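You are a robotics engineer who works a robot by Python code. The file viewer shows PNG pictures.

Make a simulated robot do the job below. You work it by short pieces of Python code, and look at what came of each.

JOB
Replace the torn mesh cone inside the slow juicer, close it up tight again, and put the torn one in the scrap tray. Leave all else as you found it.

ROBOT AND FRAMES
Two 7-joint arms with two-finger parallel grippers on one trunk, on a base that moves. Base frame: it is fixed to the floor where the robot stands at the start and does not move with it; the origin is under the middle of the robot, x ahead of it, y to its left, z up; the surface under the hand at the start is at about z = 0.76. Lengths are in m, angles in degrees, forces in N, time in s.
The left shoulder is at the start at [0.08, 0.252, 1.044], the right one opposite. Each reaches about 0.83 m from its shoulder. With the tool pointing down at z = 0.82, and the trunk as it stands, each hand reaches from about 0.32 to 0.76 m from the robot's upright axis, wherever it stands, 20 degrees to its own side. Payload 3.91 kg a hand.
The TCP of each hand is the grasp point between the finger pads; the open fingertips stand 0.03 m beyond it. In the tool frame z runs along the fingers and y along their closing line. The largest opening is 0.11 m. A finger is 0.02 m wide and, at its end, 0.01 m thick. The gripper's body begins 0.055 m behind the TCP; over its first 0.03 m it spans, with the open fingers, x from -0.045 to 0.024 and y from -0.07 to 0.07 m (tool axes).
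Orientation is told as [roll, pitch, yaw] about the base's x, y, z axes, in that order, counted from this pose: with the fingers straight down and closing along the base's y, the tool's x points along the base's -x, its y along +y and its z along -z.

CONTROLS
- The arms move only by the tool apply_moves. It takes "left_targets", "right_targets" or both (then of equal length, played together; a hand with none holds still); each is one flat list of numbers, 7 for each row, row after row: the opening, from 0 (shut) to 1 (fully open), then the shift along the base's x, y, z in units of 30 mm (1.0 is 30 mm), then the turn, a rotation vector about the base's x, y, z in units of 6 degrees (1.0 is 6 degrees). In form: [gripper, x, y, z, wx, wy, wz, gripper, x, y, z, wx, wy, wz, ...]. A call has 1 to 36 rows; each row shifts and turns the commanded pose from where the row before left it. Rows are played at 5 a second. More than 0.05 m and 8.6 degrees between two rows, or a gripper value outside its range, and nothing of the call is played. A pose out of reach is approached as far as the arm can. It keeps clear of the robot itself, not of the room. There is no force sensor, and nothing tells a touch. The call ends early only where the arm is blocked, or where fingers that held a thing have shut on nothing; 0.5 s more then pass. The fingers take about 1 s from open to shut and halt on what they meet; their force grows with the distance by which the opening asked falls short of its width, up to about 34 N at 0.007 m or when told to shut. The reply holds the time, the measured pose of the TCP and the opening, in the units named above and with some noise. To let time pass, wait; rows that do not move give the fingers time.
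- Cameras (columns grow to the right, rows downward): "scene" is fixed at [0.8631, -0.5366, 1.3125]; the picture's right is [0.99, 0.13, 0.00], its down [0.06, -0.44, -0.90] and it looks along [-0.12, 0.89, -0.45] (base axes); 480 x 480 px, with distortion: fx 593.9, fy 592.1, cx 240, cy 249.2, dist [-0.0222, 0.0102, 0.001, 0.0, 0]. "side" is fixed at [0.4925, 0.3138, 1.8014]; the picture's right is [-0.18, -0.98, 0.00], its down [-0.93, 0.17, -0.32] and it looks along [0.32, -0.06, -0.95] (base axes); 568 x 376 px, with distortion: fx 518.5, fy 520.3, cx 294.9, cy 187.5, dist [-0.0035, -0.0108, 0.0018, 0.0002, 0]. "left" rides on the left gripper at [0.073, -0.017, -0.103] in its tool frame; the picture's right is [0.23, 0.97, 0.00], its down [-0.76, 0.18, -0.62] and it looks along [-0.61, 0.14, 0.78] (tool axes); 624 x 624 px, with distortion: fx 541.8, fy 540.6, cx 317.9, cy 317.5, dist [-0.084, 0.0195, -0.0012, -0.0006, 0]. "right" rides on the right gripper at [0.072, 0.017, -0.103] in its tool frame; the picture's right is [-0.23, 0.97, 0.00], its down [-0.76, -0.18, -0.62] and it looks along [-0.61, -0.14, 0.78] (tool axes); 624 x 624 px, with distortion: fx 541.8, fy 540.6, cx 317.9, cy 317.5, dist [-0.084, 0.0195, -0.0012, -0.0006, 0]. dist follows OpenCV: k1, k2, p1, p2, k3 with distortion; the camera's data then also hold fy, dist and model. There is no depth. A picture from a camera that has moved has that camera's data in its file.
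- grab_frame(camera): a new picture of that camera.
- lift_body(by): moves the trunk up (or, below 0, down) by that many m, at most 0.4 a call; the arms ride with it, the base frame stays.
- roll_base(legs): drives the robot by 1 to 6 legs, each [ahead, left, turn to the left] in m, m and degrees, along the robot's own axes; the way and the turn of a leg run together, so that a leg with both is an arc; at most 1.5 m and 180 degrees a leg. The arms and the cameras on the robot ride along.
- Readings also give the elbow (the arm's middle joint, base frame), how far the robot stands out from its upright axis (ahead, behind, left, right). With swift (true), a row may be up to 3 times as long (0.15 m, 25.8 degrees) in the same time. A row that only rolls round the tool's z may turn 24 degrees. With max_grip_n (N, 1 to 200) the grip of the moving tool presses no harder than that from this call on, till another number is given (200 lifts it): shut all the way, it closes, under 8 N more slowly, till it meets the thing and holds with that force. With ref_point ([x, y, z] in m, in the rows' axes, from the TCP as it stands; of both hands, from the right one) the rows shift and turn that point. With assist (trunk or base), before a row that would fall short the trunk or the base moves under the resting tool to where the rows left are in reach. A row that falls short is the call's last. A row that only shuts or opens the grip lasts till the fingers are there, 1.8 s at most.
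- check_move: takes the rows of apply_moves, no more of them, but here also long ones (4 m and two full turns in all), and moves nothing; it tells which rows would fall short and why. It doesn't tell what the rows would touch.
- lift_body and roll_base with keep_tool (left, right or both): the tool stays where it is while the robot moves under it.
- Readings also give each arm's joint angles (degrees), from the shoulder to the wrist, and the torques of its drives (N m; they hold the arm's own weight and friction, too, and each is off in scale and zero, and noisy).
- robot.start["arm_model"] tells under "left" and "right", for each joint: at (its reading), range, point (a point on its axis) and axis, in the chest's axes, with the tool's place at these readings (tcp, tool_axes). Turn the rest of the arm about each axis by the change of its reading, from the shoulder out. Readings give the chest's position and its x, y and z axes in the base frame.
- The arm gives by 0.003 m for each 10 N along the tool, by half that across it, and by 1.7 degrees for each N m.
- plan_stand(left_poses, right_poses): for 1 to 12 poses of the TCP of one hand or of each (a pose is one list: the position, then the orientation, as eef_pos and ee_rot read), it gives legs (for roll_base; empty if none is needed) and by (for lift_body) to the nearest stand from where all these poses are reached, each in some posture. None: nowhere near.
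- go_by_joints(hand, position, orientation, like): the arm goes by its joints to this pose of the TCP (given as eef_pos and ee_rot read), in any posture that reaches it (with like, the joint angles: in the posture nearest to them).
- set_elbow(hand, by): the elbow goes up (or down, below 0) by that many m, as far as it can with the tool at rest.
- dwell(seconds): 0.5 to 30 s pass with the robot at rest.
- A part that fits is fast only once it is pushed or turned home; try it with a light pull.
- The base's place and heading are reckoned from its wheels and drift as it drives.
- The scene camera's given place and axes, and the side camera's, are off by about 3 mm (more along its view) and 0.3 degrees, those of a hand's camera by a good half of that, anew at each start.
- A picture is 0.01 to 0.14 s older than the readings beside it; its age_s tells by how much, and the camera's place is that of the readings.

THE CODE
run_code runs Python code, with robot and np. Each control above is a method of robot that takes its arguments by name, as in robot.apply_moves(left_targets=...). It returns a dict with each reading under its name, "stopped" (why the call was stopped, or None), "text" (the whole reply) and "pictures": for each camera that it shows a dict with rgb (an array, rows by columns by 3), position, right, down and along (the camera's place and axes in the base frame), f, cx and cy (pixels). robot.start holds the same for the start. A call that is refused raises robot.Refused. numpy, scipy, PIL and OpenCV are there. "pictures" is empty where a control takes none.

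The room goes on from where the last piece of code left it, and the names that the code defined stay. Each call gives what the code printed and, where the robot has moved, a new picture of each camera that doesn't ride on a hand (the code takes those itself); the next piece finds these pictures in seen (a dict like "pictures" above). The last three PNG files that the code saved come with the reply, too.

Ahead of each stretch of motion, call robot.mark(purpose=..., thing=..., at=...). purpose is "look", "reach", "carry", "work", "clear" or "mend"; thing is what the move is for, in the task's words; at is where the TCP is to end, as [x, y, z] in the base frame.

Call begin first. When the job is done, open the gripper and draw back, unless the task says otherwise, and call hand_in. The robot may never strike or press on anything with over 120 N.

Request:
begin()

```text
The code runs in /workdir/runs/start0.
time: 0.0
left_eef_pos: [0.4595, 0.2227, 0.9516]
left_ee_rot: [0.0, 0.1, 0.1]
left_opening: 0.11
left_joint angles: [117.1, 47.1, -64.4, 115.4, -84.6, 110.8, -111.7]
left_joint torques: [16.22, 0.82, 7.29, -1.37, -0.07, 0.02, -0.14]
left_elbow: [0.3289, 0.475, 1.0298]
right_eef_pos: [0.3995, -0.1661, 0.944]
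right_ee_rot: [0.0, 0.0, 0.0]
right_opening: 0.1102
right_joint angles: [110.7, 38.8, -57.9, 126.6, -83.5, 115.2, -93.5]
right_joint torques: [16.21, 0.56, 3.78, 0.33, 0.0, -0.08, 0.3]
right_elbow: [0.3514, -0.4385, 1.0006]
trunk travel left (down, up): [-0.306, 0.209]
robot x, y, heading: [0.0034, -0.0022, 0.2]
stands out: [0.508, 0.315, 0.552, 0.516]
chest position: [0.0636, 0.0001, 1.0545]
chest axes: [[0.8358, 0.0, -0.5491], [0.0, 1.0, 0.0], [0.5491, 0.0, 0.8358]]
at 0 s; pictures: scene, side
```

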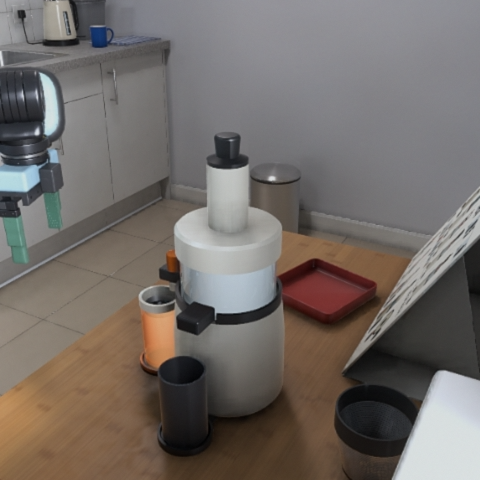

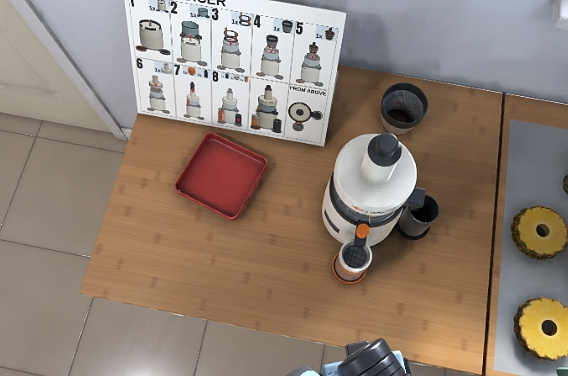

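```python
from PIL import Image
import cv2
print(robot.start.keys())
print(robot.start['arm_model'])
def save(p,name,scale=2,crop=None):
    im=Image.fromarray(p['rgb'] if isinstance(p,dict) else p)
    if crop: im=im.crop(crop)
    im=im.resize((int(im.width*scale),int(im.height*scale)),Image.LANCZOS)
    im.save(name)
P0=robot.start['pictures']
for k in P0: print(k,{a:b for a,b in P0[k].items() if a!='rgb'})
save(P0['side'],'side.png',3)
l=robot.grab_frame(camera='left'); r=robot.grab_frame(camera='right')
print(l.keys())
save(l['pictures']['left'],'l.png',1.5);save(r['pictures']['right'],'r.png',1.5)
```

```text
dict_keys(['stopped', 'text', 'time', 'left_eef_pos', 'left_ee_rot', 'left_opening', 'left_joint angles', 'left_joint torques', 'left_elbow', 'right_eef_pos', 'right_ee_rot', 'right_opening', 'right_joint angles', 'right_joint torques', 'right_elbow', 'trunk travel left (down, up)', 'robot x, y, heading', 'stands out', 'chest position', 'chest axes', 'pictures', 'arm_model'])
{'left': {'at': [117.13, 47.12, -64.4, 115.37, -84.63, 110.83, -111.66], 'range': [[-66.0, 170.0], [-23.0, 147.0], [-147.0, 147.0], [2.0, 144.0], [-164.0, 164.0], [-115.0, 115.0], [-172.0, 172.0]], 'point': [[0.02, 0.182, 0.0], [0.02, 0.252, 0.0], [0.0805, 0.3252, 0.031], [0.2333, 0.4775, 0.1238], [0.2639, 0.4041, 0.1889], [0.2836, 0.2227, 0.2906], [0.3137, 0.2227, 0.2447]], 'axis': [[0.0, -1.0, 0.0], [-0.456, 0.0, 0.89], [-0.6055, -0.7328, -0.3103], [0.6931, -0.2941, -0.6581], [-0.0939, 0.8684, -0.4869], [0.7765, 0.37, 0.5101], [-0.549, -0.0002, 0.8358]], 'slides': [False, False, False, False, False, False, False], 'tcp': [0.3879, 0.2227, 0.1318], 'tool_axes': [[-0.8358, -0.0009, -0.549], [-0.0009, 1.0, -0.0004], [0.549, 0.0002, -0.8358]]}, 'right': {'at': [110.7, 38.76, -57.88, 126.55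, -83.46, 115.16, -93.53], 'range': [[-66.0, 170.0], [-23.0, 147.0], [-147.0, 147.0], [2.0, 144.0], [-164.0, 164.0], [-115.0, 115.0], [-172.0, 172.0]], 'point': [[0.02, -0.182, 0.0], [0.02, -0.252, 0.0], [0.0928, -0.3145, 0.0275], [0.272, -0.4405, 0.1123], [0.2767, -0.355, 0.1691], [0.2377, -0.1663, 0.2497], [0.2679, -0.1663, 0.2037]], 'axis': [[0.0, -1.0, 0.0], [0.3534, 0.0, -0.9355], [0.7295, -0.626, 0.2756], [-0.6107, -0.4146, 0.6747], [-0.187, 0.9034, 0.3859], [-0.8341, 0.0616, -0.5482], [0.5493, 0.0, -0.8356]], 'slides': [False, False, False, False, False, False, False], 'tcp': [0.342, -0.1663, 0.0909], 'tool_axes': [[-0.8356, 0.0, -0.5493], [-0.0001, 1.0, 0.0], [0.5493, 0.0, -0.8356]]}}
scene {'position': array([ 0.8631, -0.5366,  1.3125]), 'right': array([0.9917, 0.1288, 0.    ]), 'down': array([ 0.0574, -0.4417, -0.8953]), 'along': array([-0.1153,  0.8879, -0.4454]), 'f': 593.9, 'cx': 240.0, 'cy': 249.2, 'fy': 592.1, 'dist': array([-0.0222,  0.0102,  0.001 ,  0.    ,  0.    ]), 'model': 'radial', 'age_s': 0.113}
right {'position': array([ 0.3258, -0.1502,  1.0465]), 'right': array([ 0.2279,  0.9737, -0.0013]), 'down': array([ 0.7621, -0.1776,  0.6226]), 'along': array([ 0.6061, -0.1429, -0.7825]), 'f': 541.8, 'cx': 317.9, 'cy': 317.5, 'fy': 540.6, 'dist': array([-0.084 ,  0.0195, -0.0012, -0.0006,  0.    ]), 'model': 'radial', 'age_s': 0.038}
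left {'position': array([0.3862, 0.205 , 1.0552]), 'right': array([-2.292e-01,  9.733e-01,  3.000e-04]), 'down': array([0.7617, 0.1792, 0.6226]), 'along': array([ 0.606 ,  0.1429, -0.7825]), 'f': 541.8, 'cx': 317.9, 'cy': 317.5, 'fy': 540.6, 'dist': array([-0.084 ,  0.0195, -0.0012, -0.0006,  0.    ]), 'model': 'radial', 'age_s': 0.033}
side {'position': array([0.4925, 0.3138, 1.8014]), 'right': array([-0.1799, -0.9837,  0.    ]), 'down': array([-0.9316,  0.1704, -0.3211]), 'along': array([ 0.3159, -0.0578, -0.947 ]), 'f': 518.5, 'cx': 294.9, 'cy': 187.5, 'fy': 520.3, 'dist': array([-0.0035, -0.0108,  0.0018,  0.0002,  0.    ]), 'model': 'radial', 'age_s': 0.106}
dict_keys(['stopped', 'text', 'taken', 'pictures'])
at 0 s; pictures: side.png, l.png, r.png
```

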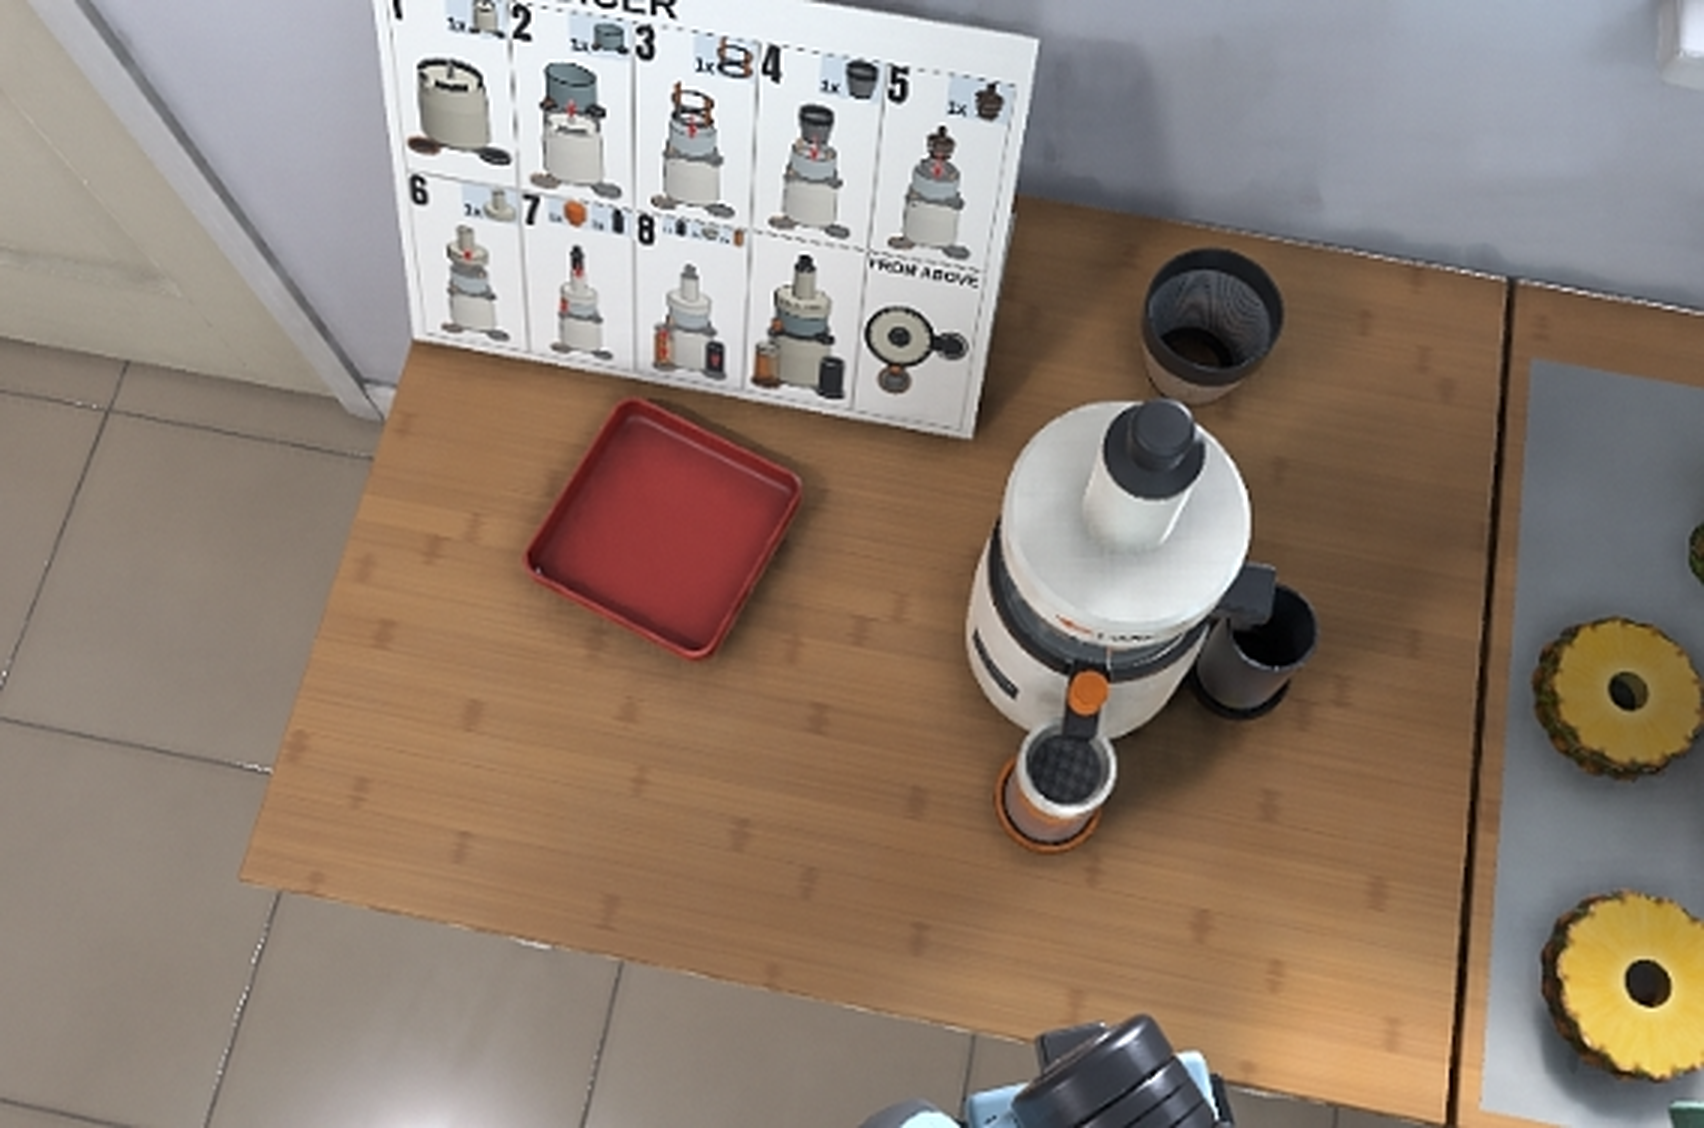

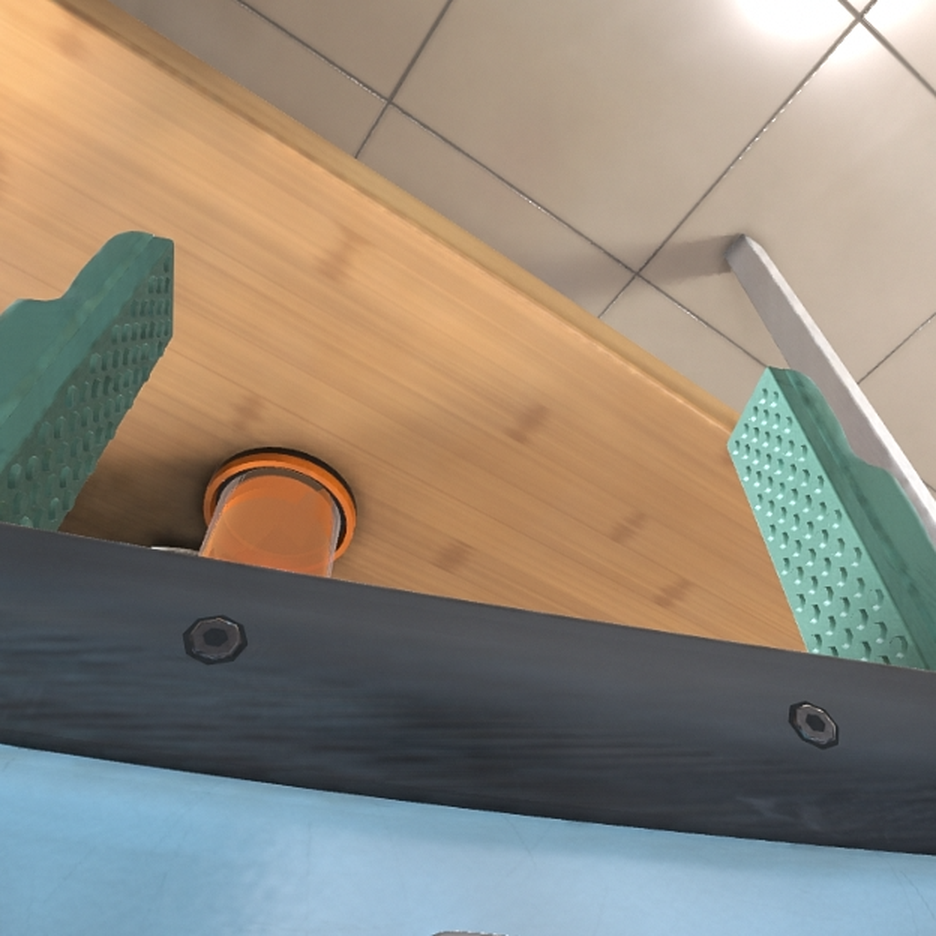

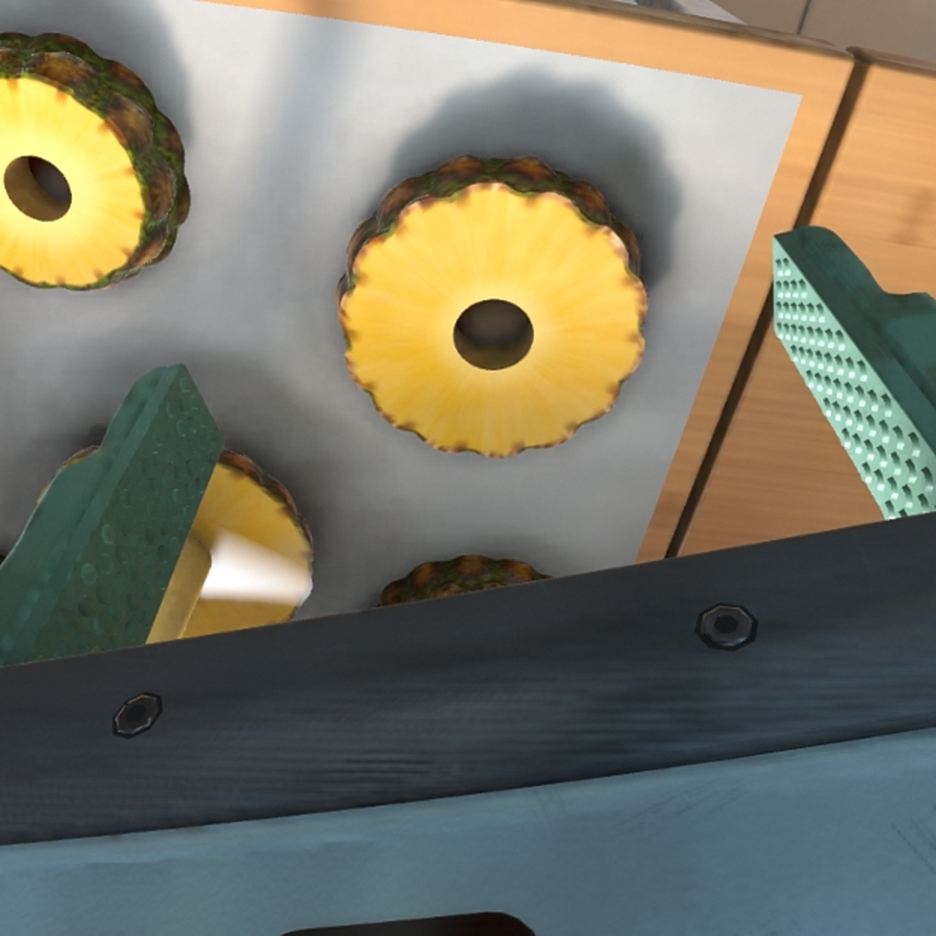

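```python
def avg(cam,n=8):
    ps=[robot.grab_frame(camera=cam)['pictures'][cam] for i in range(n)]
    p=dict(ps[-1]); p['rgb']=np.clip(np.mean([q['rgb'].astype(float) for q in ps],0)+.5,0,255).astype(np.uint8); return p
S0=avg('side'); C0=avg('scene')
save(S0,'a.png',7,(120,0,350,150))
save(S0,'b.png',7,(305,110,455,295))
save(C0,'c.png',4,(120,110,330,470))
```

```text
at 0 s; pictures: a.png, b.png, c.png
```

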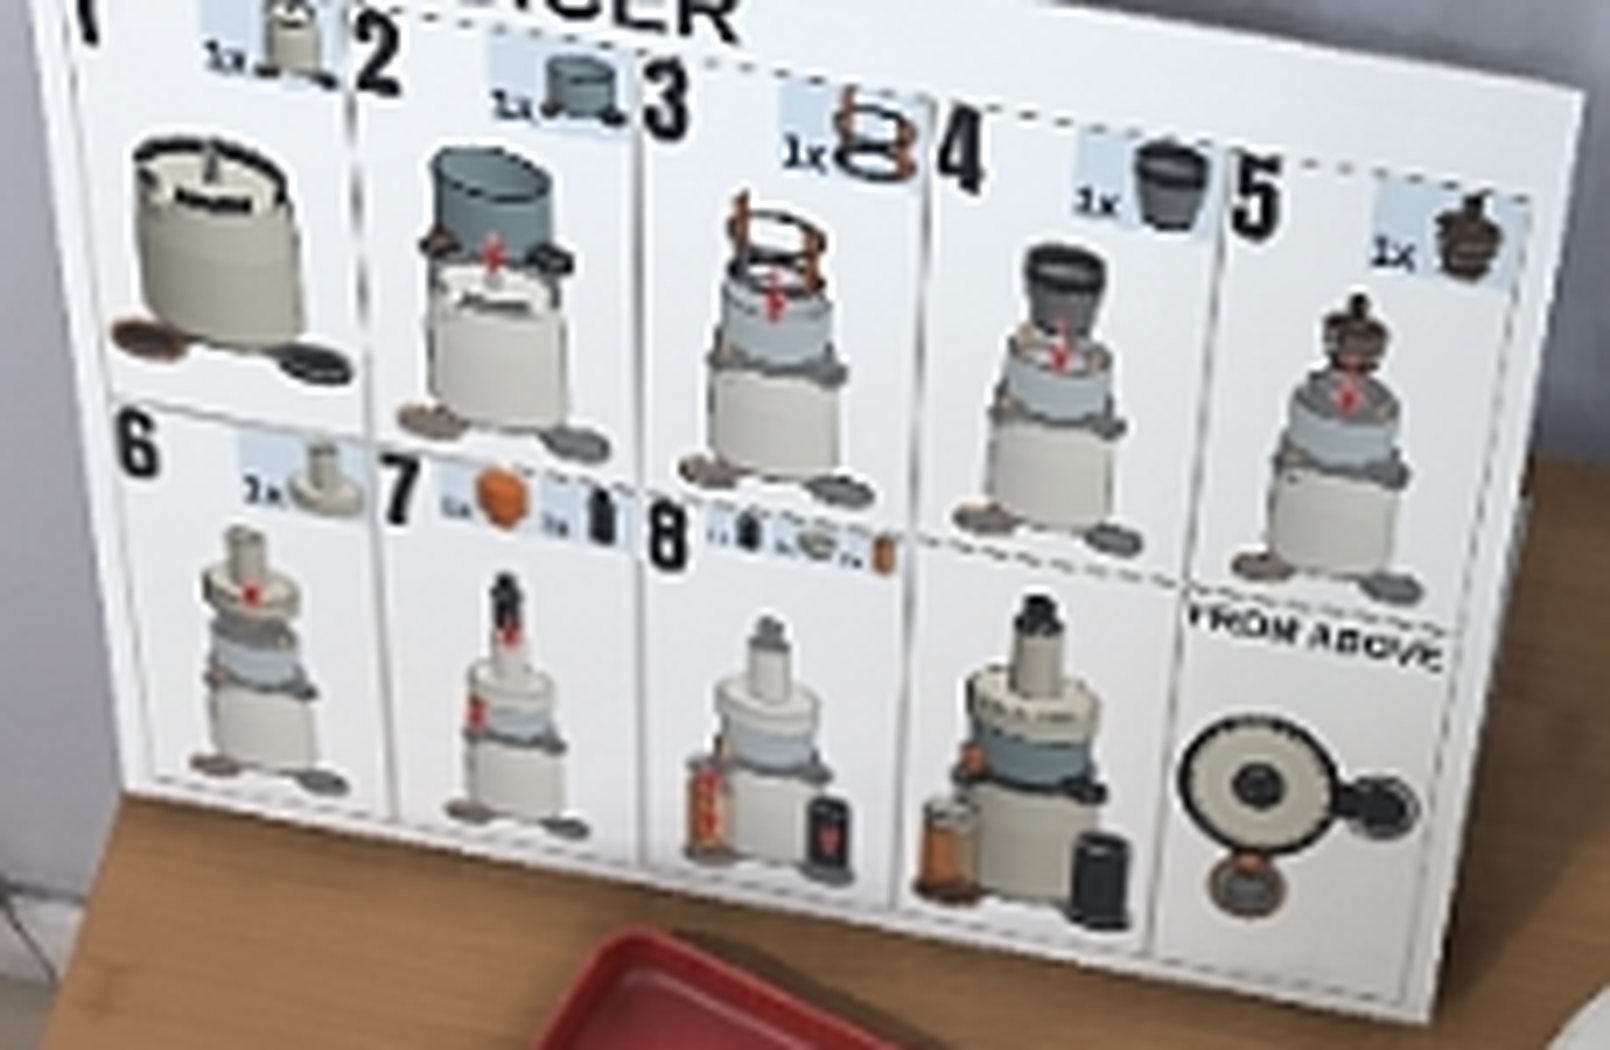

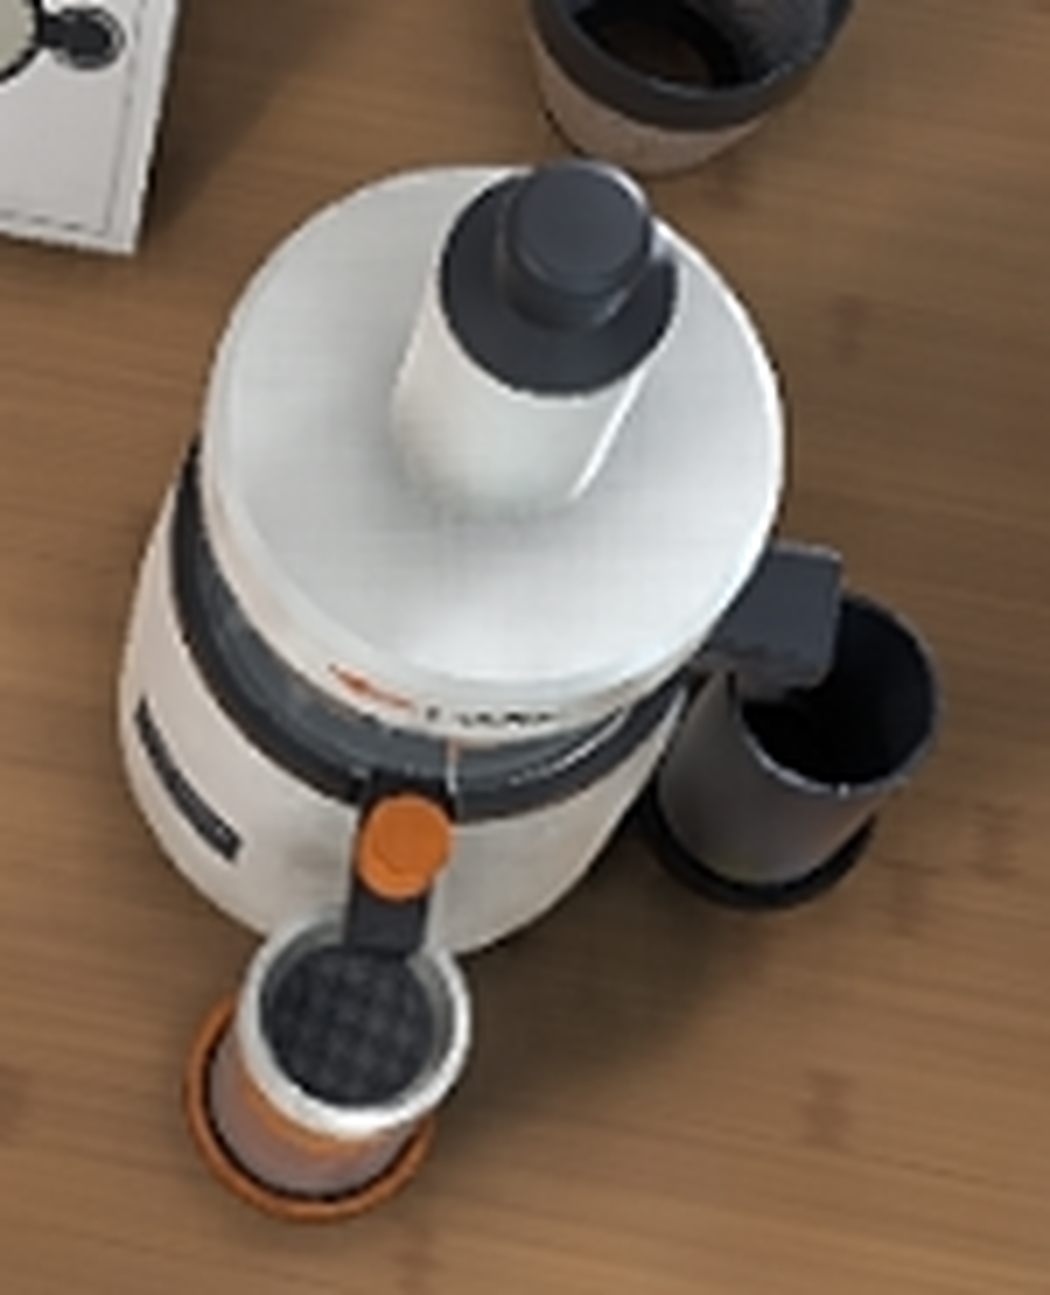

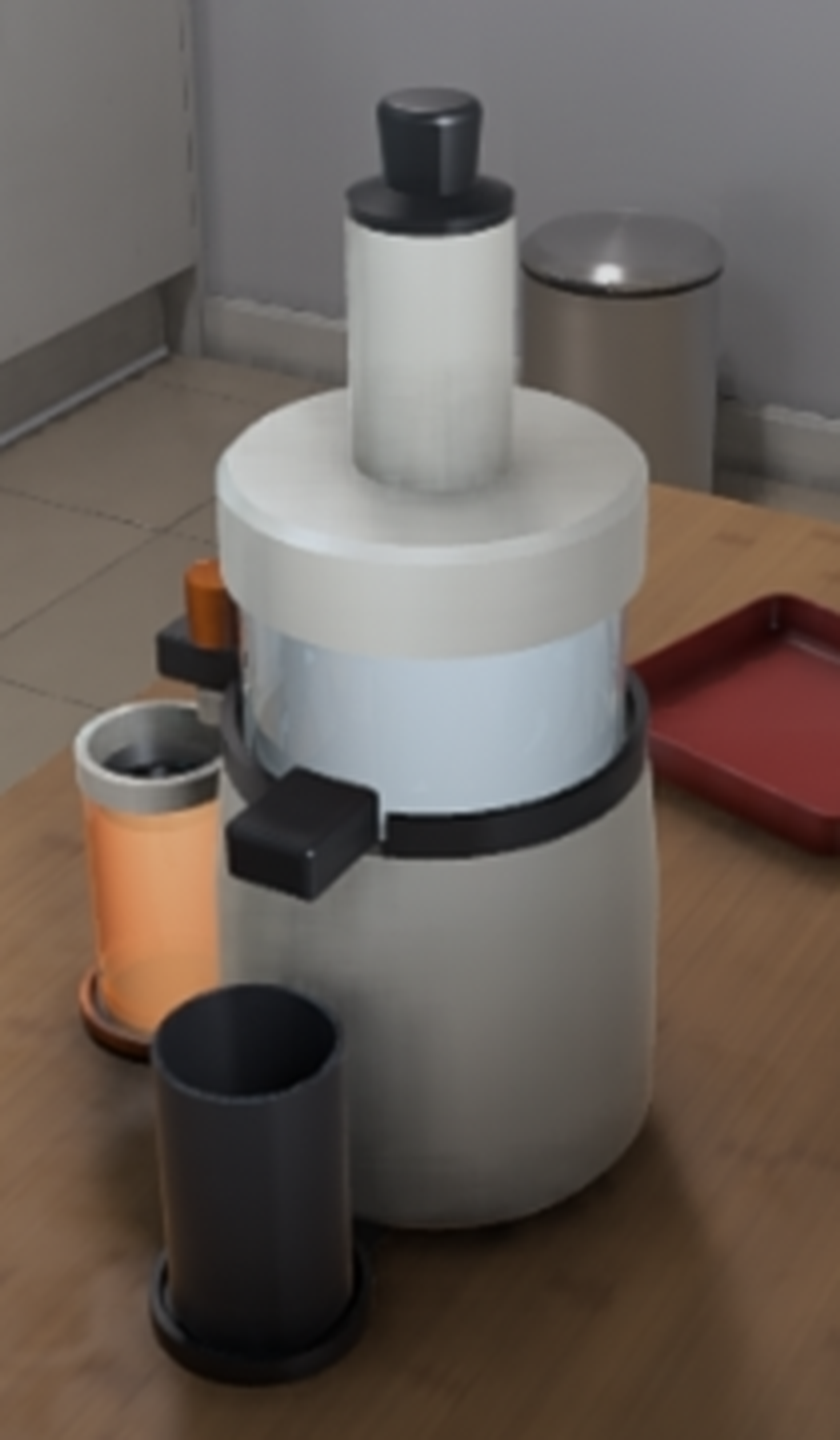

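```python
from scipy.optimize import least_squares
from scipy.spatial.transform import Rotation as Rot
def Kd(p): return np.array([[p['f'],0,p['cx']],[0,p.get('fy',p['f']),p['cy']],[0,0,1.]]),np.array(p['dist'],float)
def Rm(p):
    R=np.array([p['right'],p['down'],p['along']],float); u,s,vt=np.linalg.svd(R); return u@vt
def ray(p,uv):
    K,d=Kd(p); x=cv2.undistortPoints(np.array([[uv]],float),K,d)[0,0]
    v=Rm(p).T@np.array([x[0],x[1],1]); return v/np.linalg.norm(v)
def proj(p,X):
    K,d=Kd(p); X=np.atleast_2d(X).astype(float); c=(X-p['position'])@Rm(p).T
    return cv2.projectPoints(c,np.zeros(3),np.zeros(3),K,d)[0][:,0]
def onz(p,uv,z):
    v=ray(p,uv); return p['position']+v*(z-p['position'][2])/v[2]
def tri(*obs):
    A=np.zeros((3,3));b=np.zeros(3)
    for p,uv in obs:
        v=ray(p,uv);M=np.eye(3)-np.outer(v,v);A+=M;b+=M@p['position']
    X=np.linalg.solve(A,b); return X,[ (proj(p,X)[0]-uv).round(1) for p,uv in obs]
np.set_printoptions(precision=4,suppress=True)
sb=lambda x,y:(305+x/7-.5,110+y/7-.5)
cb=lambda x,y:(120+x/4-.5,110+y/4-.5)
print('knob top',tri((S0,sb(583,228)),(C0,cb(430,103))))
print('flange',tri((S0,sb(560,280)),(C0,cb(431,195))))
print('lid top',tri((S0,sb(503,428)),(C0,cb(433,465))))
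print('plug top',tri((S0,sb(407,843)),(C0,cb(212,570))))
print('pulp cup top',tri((S0,sb(835,690)),(C0,cb(249,1040))))
print('juice cup top',tri((S0,sb(358,1020)),(C0,cb(160,742))))
print('spare top',tri((S0,(1213/3-.5,311/3-.5)),(C0,(377,411))))
for uv in [(240,878),(415,338),(1510,280),(1452,1120),(633,398),(805,485),(705,660),(522,560)]:
    print(uv,onz(S0,(uv[0]/3-.5,uv[1]/3-.5),0.76))
save(C0,'c.png',5,(270,230,480,480))
save(S0,'b.png',10,(365,70,445,145))
```

```text
knob top (array([0.7613, 0.1305, 1.1249]), [array([0., 0.]), array([ 0., -0.])])
flange (array([0.7614, 0.1305, 1.0971]), [array([0. , 0.1]), array([ 0.1, -0. ])])
lid top (array([0.7612, 0.1297, 1.0099]), [array([-0., -0.]), array([-0.,  0.])])
plug top (array([0.6809, 0.1631, 0.9516]), [array([0.2, 0.4]), array([ 0.5, -0.1])])
pulp cup top (array([0.7204, 0.0249, 0.8644]), [array([0.3, 0.5]), array([ 0.8, -0.2])])
juice cup top (array([0.655 , 0.1726, 0.876 ]), [array([0., 0.]), array([ 0., -0.])])
spare top (array([0.9508, 0.0018, 0.846 ]), [array([0., 0.]), array([ 0.1, -0. ])])
(240, 878) [0.702  0.7106 0.76  ]
(415, 338) [1.0774 0.5634 0.76  ]
(1510, 280) [ 0.9775 -0.2535  0.76  ]
(1452, 1120) [ 0.413  -0.0345  0.76  ]
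(633, 398) [0.9995 0.41   0.76  ]
(805, 485) [0.9092 0.297  0.76  ]
(705, 660) [0.7937 0.3863 0.76  ]
(522, 560) [0.8893 0.5033 0.76  ]
at 0 s; pictures: c.png, b.png
```

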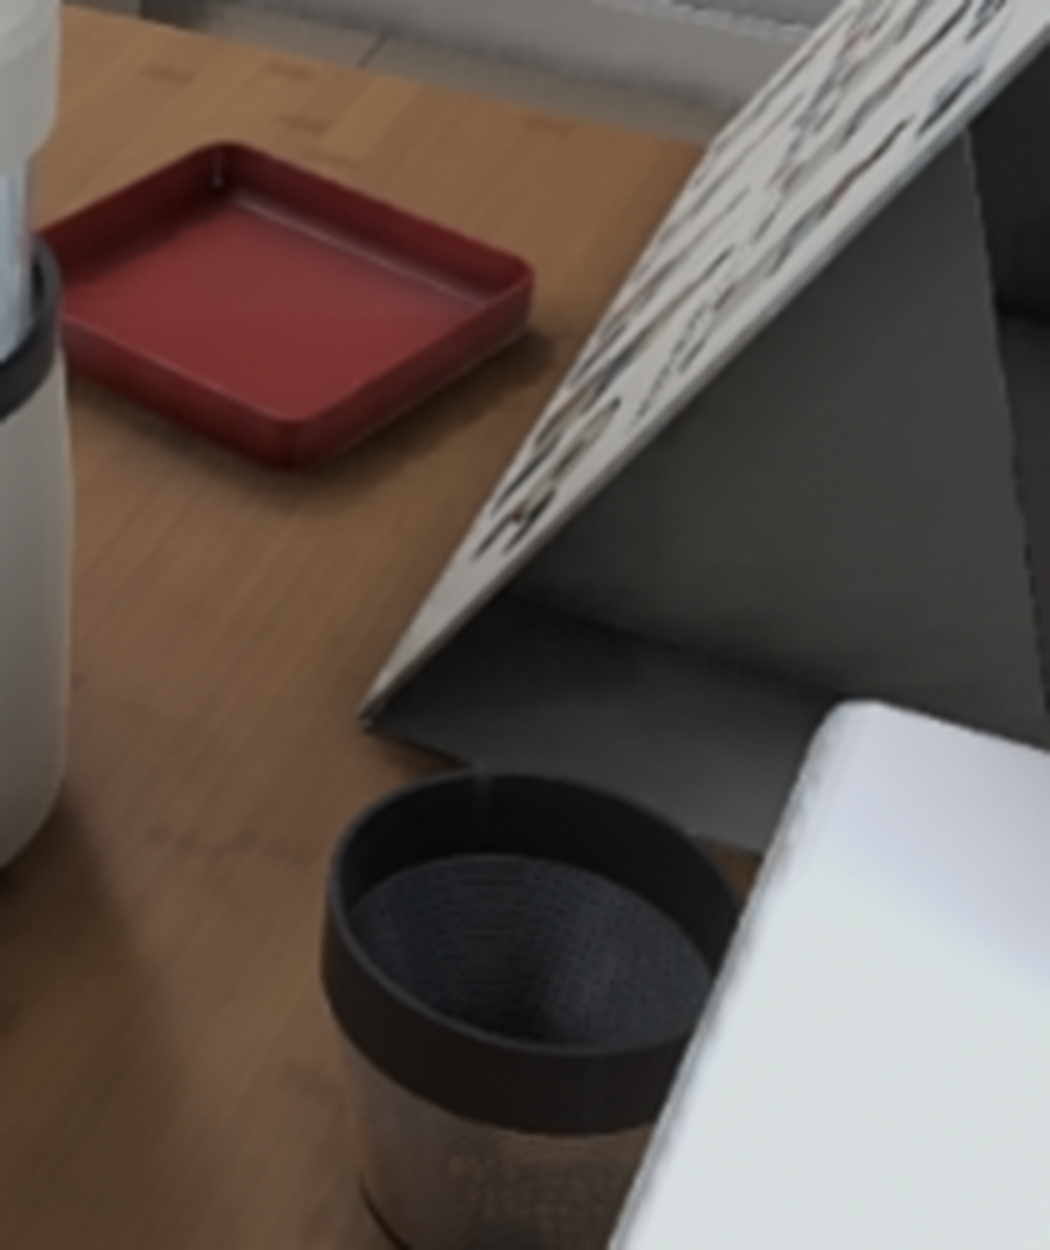

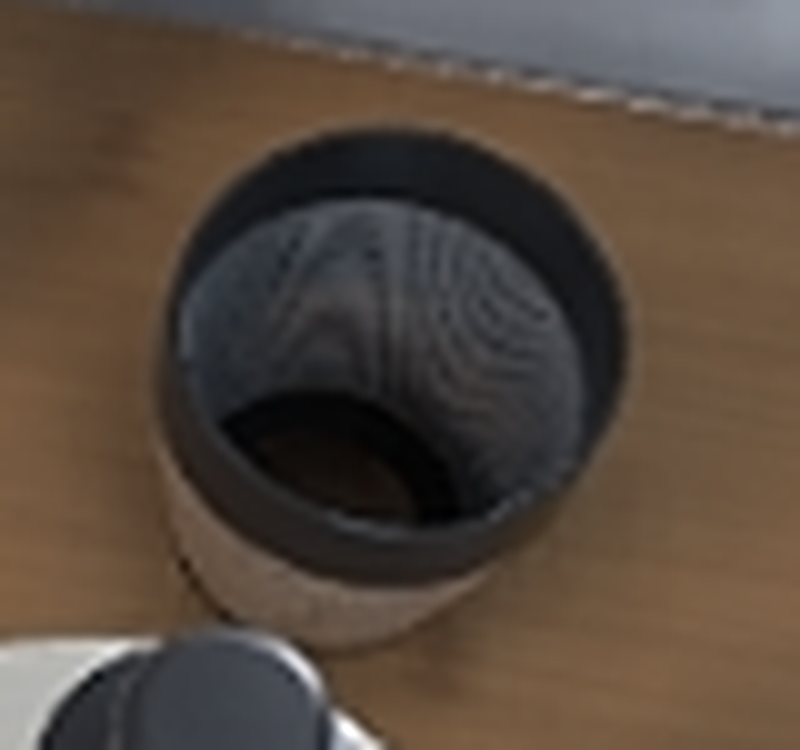

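```python
def circ(c,r,n=90):
    a=np.linspace(0,2*np.pi,n); return np.c_[c[0]+r*np.cos(a),c[1]+r*np.sin(a),np.full(n,c[2])]
def over(p,curves,name,scale,crop,gain=1.0):
    im=Image.fromarray(np.clip(p['rgb']*float(gain),0,255).astype(np.uint8)).crop(crop); im=np.array(im.resize((int(im.width*scale),int(im.height*scale)),Image.BICUBIC))
    cols=[(255,0,0),(0,255,0),(0,128,255),(255,255,0),(255,0,255),(0,255,255)]
    for i,c in enumerate(curves):
        uv=(proj(p,c)+.5-np.array(crop[:2]))*scale
        for q in uv: cv2.circle(im,(int(q[0]),int(q[1])),1,cols[i%6],-1)
    Image.fromarray(im).save(name)
J=np.array([0.7613,0.1303])
cs=[circ([*J,1.125],.015),circ([*J,1.094],.0255),circ([*J,1.008],.067),circ([*J,0.973],.067),circ([*J,1.012],.025),circ([*J,.925],.070),circ([*J,.76],.075)]
Sp=np.array([0.9508,0.0018])
cs2=[circ([*Sp,.846],.047),circ([*Sp,.826],.047),circ([*Sp,.76],.036)]
over(S0,cs+cs2,'a.png',6,(305,70,455,295))
over(C0,cs+cs2,'b.png',4,(130,110,430,480),1.3)
c5=lambda x,y:(270+x/5-.5,230+y/5-.5)
s3=lambda x,y:(x/3-.5,y/3-.5)
print('tray corners',tri((S0,s3(633,400)),(C0,c5(533,268))),tri((S0,s3(803,485)),(C0,c5(293,420))),tri((S0,s3(524,560)),(C0,c5(225,143))))
print('card corner',tri((S0,s3(973,438)),(C0,c5(362,715))))
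print('white',tri((S0,s3(1665,70)),(C0,c5(850,705))))
```

```text
tray corners (array([0.9852, 0.4077, 0.7867]), [array([-0. , -0.1]), array([-0.1,  0. ])]) (array([0.8999, 0.2988, 0.7846]), [array([-0. , -0.1]), array([-0.2,  0.1])]) (array([0.8768, 0.4967, 0.7853]), [array([0.4, 1.1]), array([ 1.2, -0.5])])
card corner (array([0.9211, 0.1716, 0.7653]), [array([0., 0.]), array([ 0., -0.])])
white (array([ 0.9491, -0.2129,  1.0684]), [array([-0.4, -1.9]), array([-4.7,  1.8])])
at 0 s; pictures: a.png, b.png
```

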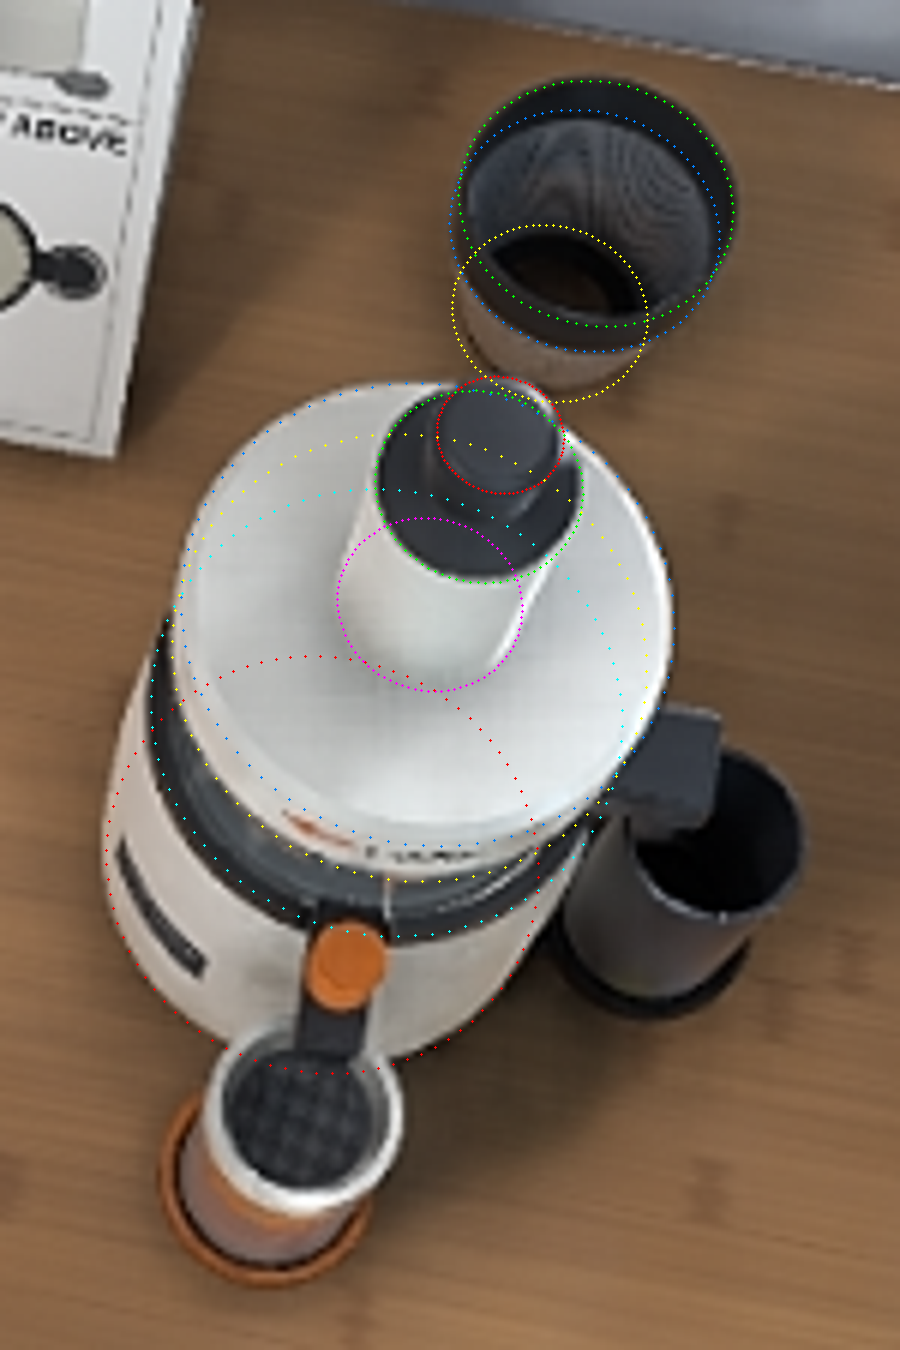

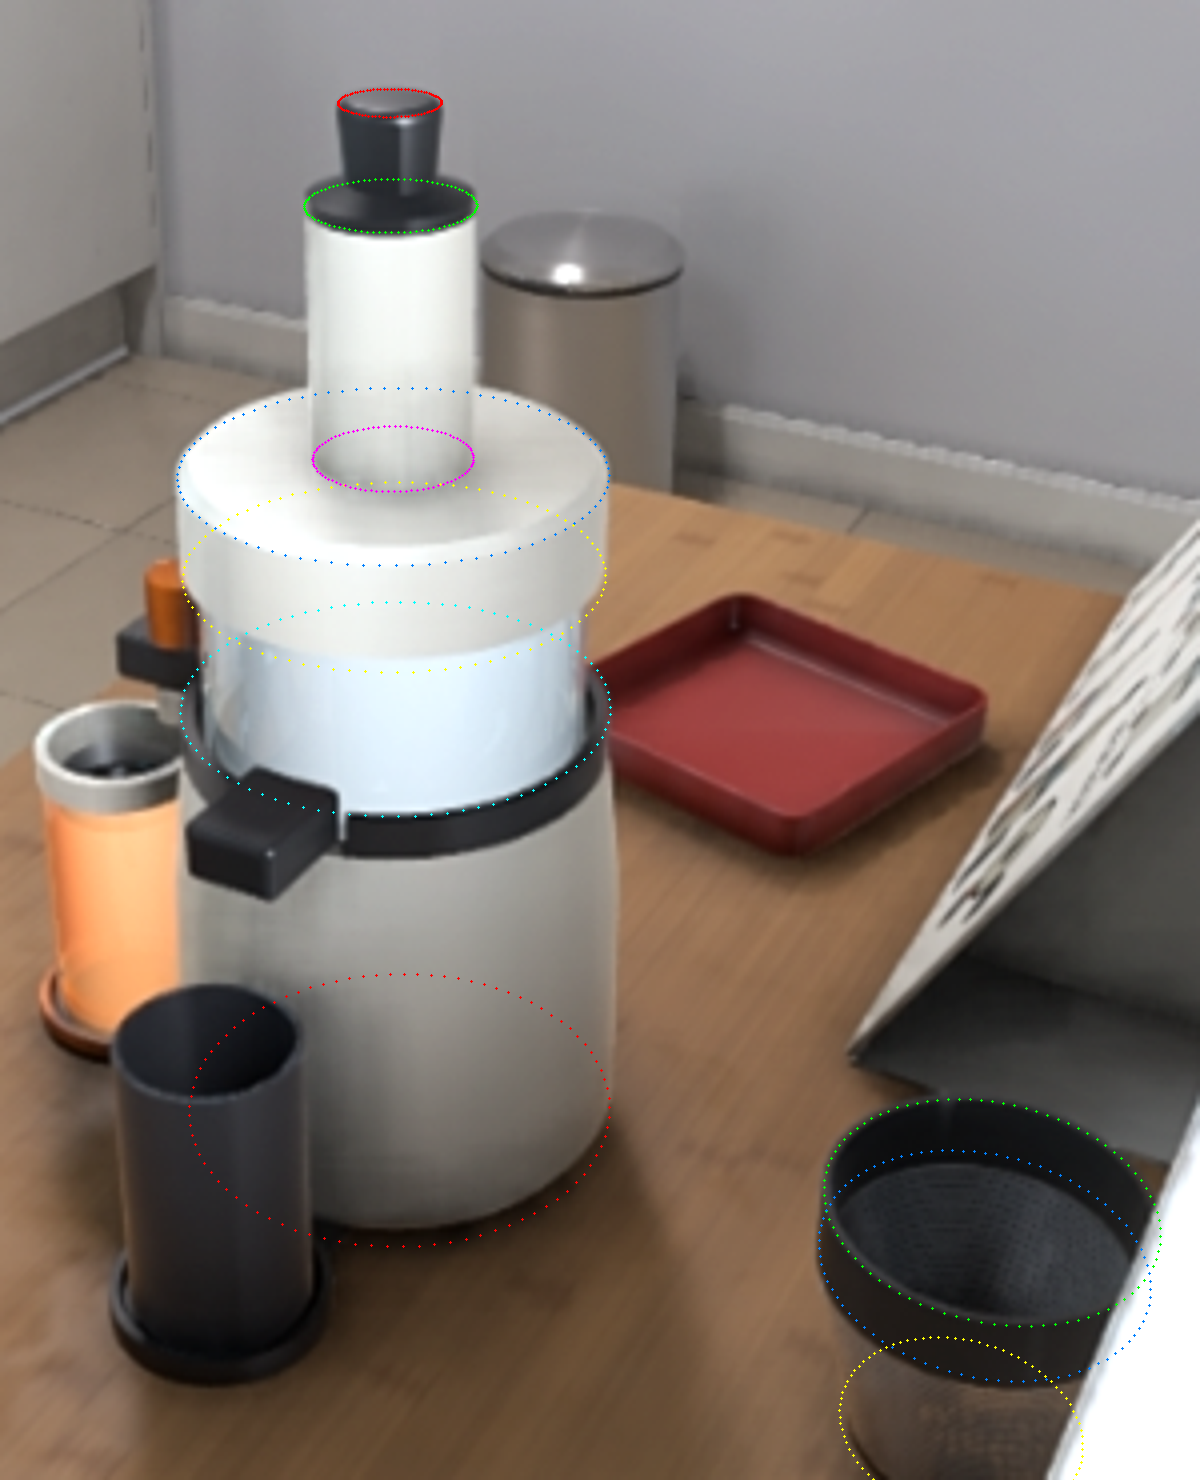

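```python
def ps(l=None,r=None):
    kw={}
    if l: kw['left_poses']=l
    if r: kw['right_poses']=r
    try:
        o=robot.plan_stand(**kw); print(o['text'] if isinstance(o,dict) else o); return o
    except robot.Refused as e: print('ref',e)
Jx,Jy=J
lid=[[Jx,Jy,1.075,0,0,-40],[Jx,Jy,1.075,0,0,30],[Jx,Jy,1.16,0,0,30]]
ps(lid)
ps(lid+[[.70,.42,.86,0,0,20],[.888,.398,.86,0,0,0]])
ps(lid+[[.70,.42,.86,0,0,20],[.888,.398,.86,0,0,0],[.951,.002,.85,0,0,-20]],[[Jx,Jy,1.0,0,0,0],[Jx,Jy,1.14,0,0,0]])
ps(lid+[[.70,.42,.86,0,0,20],[.888,.398,.86,0,0,0]],[[Jx,Jy,1.0,0,0,0],[Jx,Jy,1.14,0,0,0],[.951,.002,.85,0,0,-20]])
ps(None,[[.951,.002,.85,0,0,-20]])
```

```text
legs: [[0.15, 0.075, 0.0], [0.0, 0.0, -30.0]]
by: 0.1
legs: [[0.225, 0.225, 0.0], [0.0, 0.0, -30.0]]
by: 0.1
legs: None
by: None
legs: None
by: None
legs: [[0.375, 0.3, 0.0]]
by: 0.0
at 0 s; pictures: scene, side
```

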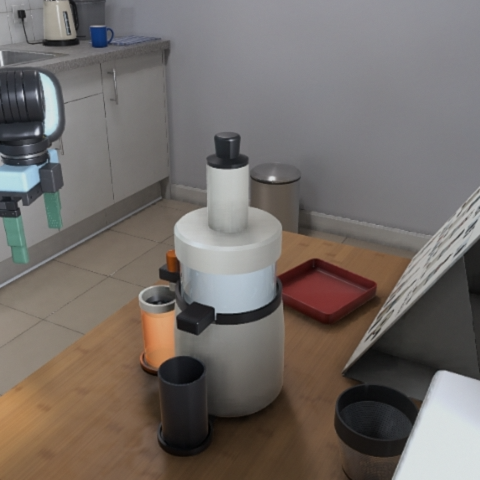

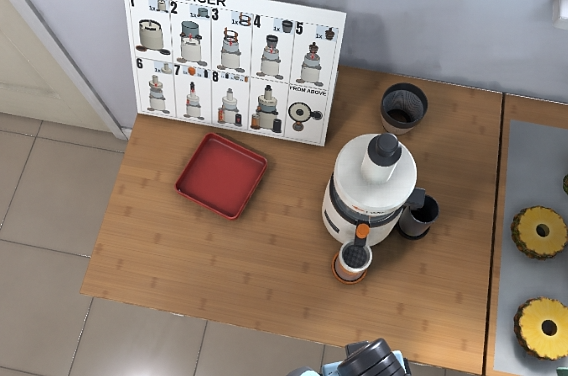

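```python
L0=avg('left',4);R0=avg('right',4)
n_=np.array([0.932,-0.362]);n_/=np.linalg.norm(n_);t_=np.array([-n_[1],n_[0]])
nt=lambda X:np.array([X[:2]@n_,X[:2]@t_])
xy=lambda n,t:n*n_+t*t_
X=onz(L0,(740/1.5,250/1.5),0);print(X,nt(X))
for uv in [(62,0),(730,430),(400,205)]:
    X=onz(L0,np.array(uv)/1.5,.763);print('edge',X,nt(X))
for uv in [(620,0),(850,52),(936,66)]:
    X=onz(R0,np.array(uv)/1.5,.763);print('edge',X,nt(X))
for z in (0,.3,.7):
    X=onz(R0,np.array((690,5))/1.5,z);print('thing',X,nt(X))
save(R0,'r.png',5,(380,0,624,100))
save(S0,'a.png',4,(0,80,300,376))
AM=robot.start['arm_model']
def fk(h,q,full=False):
    m=AM[h];R=np.eye(3);t=np.zeros(3);pts=[]
    for i in range(7):
        p=np.array(m['point'][i]);a=np.array(m['axis'][i]);a=a/np.linalg.norm(a)
        pts.append(R@p+t)
        Ri=Rot.from_rotvec(a*np.radians(q[i]-m['at'][i])).as_matrix()
        t=t+R@(p-Ri@p);R=R@Ri
    P=R@np.array(m['tcp'])+t;T=R@np.array(m['tool_axes']).T
    return (P,T,np.array(pts)) if full else (P,T)
R_DOWN=np.diag([-1.,1,-1])
def Rt(rpy): return Rot.from_euler('xyz',rpy,degrees=True).as_matrix()@R_DOWN
def rpy(R): return Rot.from_matrix(R@R_DOWN).as_euler('xyz',degrees=True)
s=robot.start
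Cc=np.array(s['chest axes']).T;Cp=np.array(s['chest position'])
for h in('left','right'):
    P,T=fk(h,s[h+'_joint angles']);print(Cc@P+Cp,rpy(Cc@T))
```

```text
[0.733  0.6588 0.    ] [0.4448 0.8795]
edge [0.4516 0.0829 0.763 ] [0.3909 0.2407]
edge [0.5613 0.3616 0.763 ] [0.3923 0.5403]
edge [0.4954 0.202  0.763 ] [0.3886 0.3676]
edge [ 0.3715 -0.1156  0.763 ] [0.3882 0.0267]
edge [ 0.4019 -0.0444  0.763 ] [0.3907 0.1041]
edge [ 0.4119 -0.0159  0.763 ] [0.3897 0.1344]
thing [0.5167 0.0558 0.    ] [0.4614 0.239 ]
thing [ 0.462  -0.0033  0.3   ] [0.4318 0.1642]
thing [ 0.389 -0.082  0.7  ] [0.3923 0.0644]
[0.46   0.2225 0.9515] [-0.0236  0.0409 -0.0448]
[ 0.3993 -0.1666  0.9426] [-0.0715 -0.0578 -0.0352]
at 0 s; pictures: r.png, a.png
```

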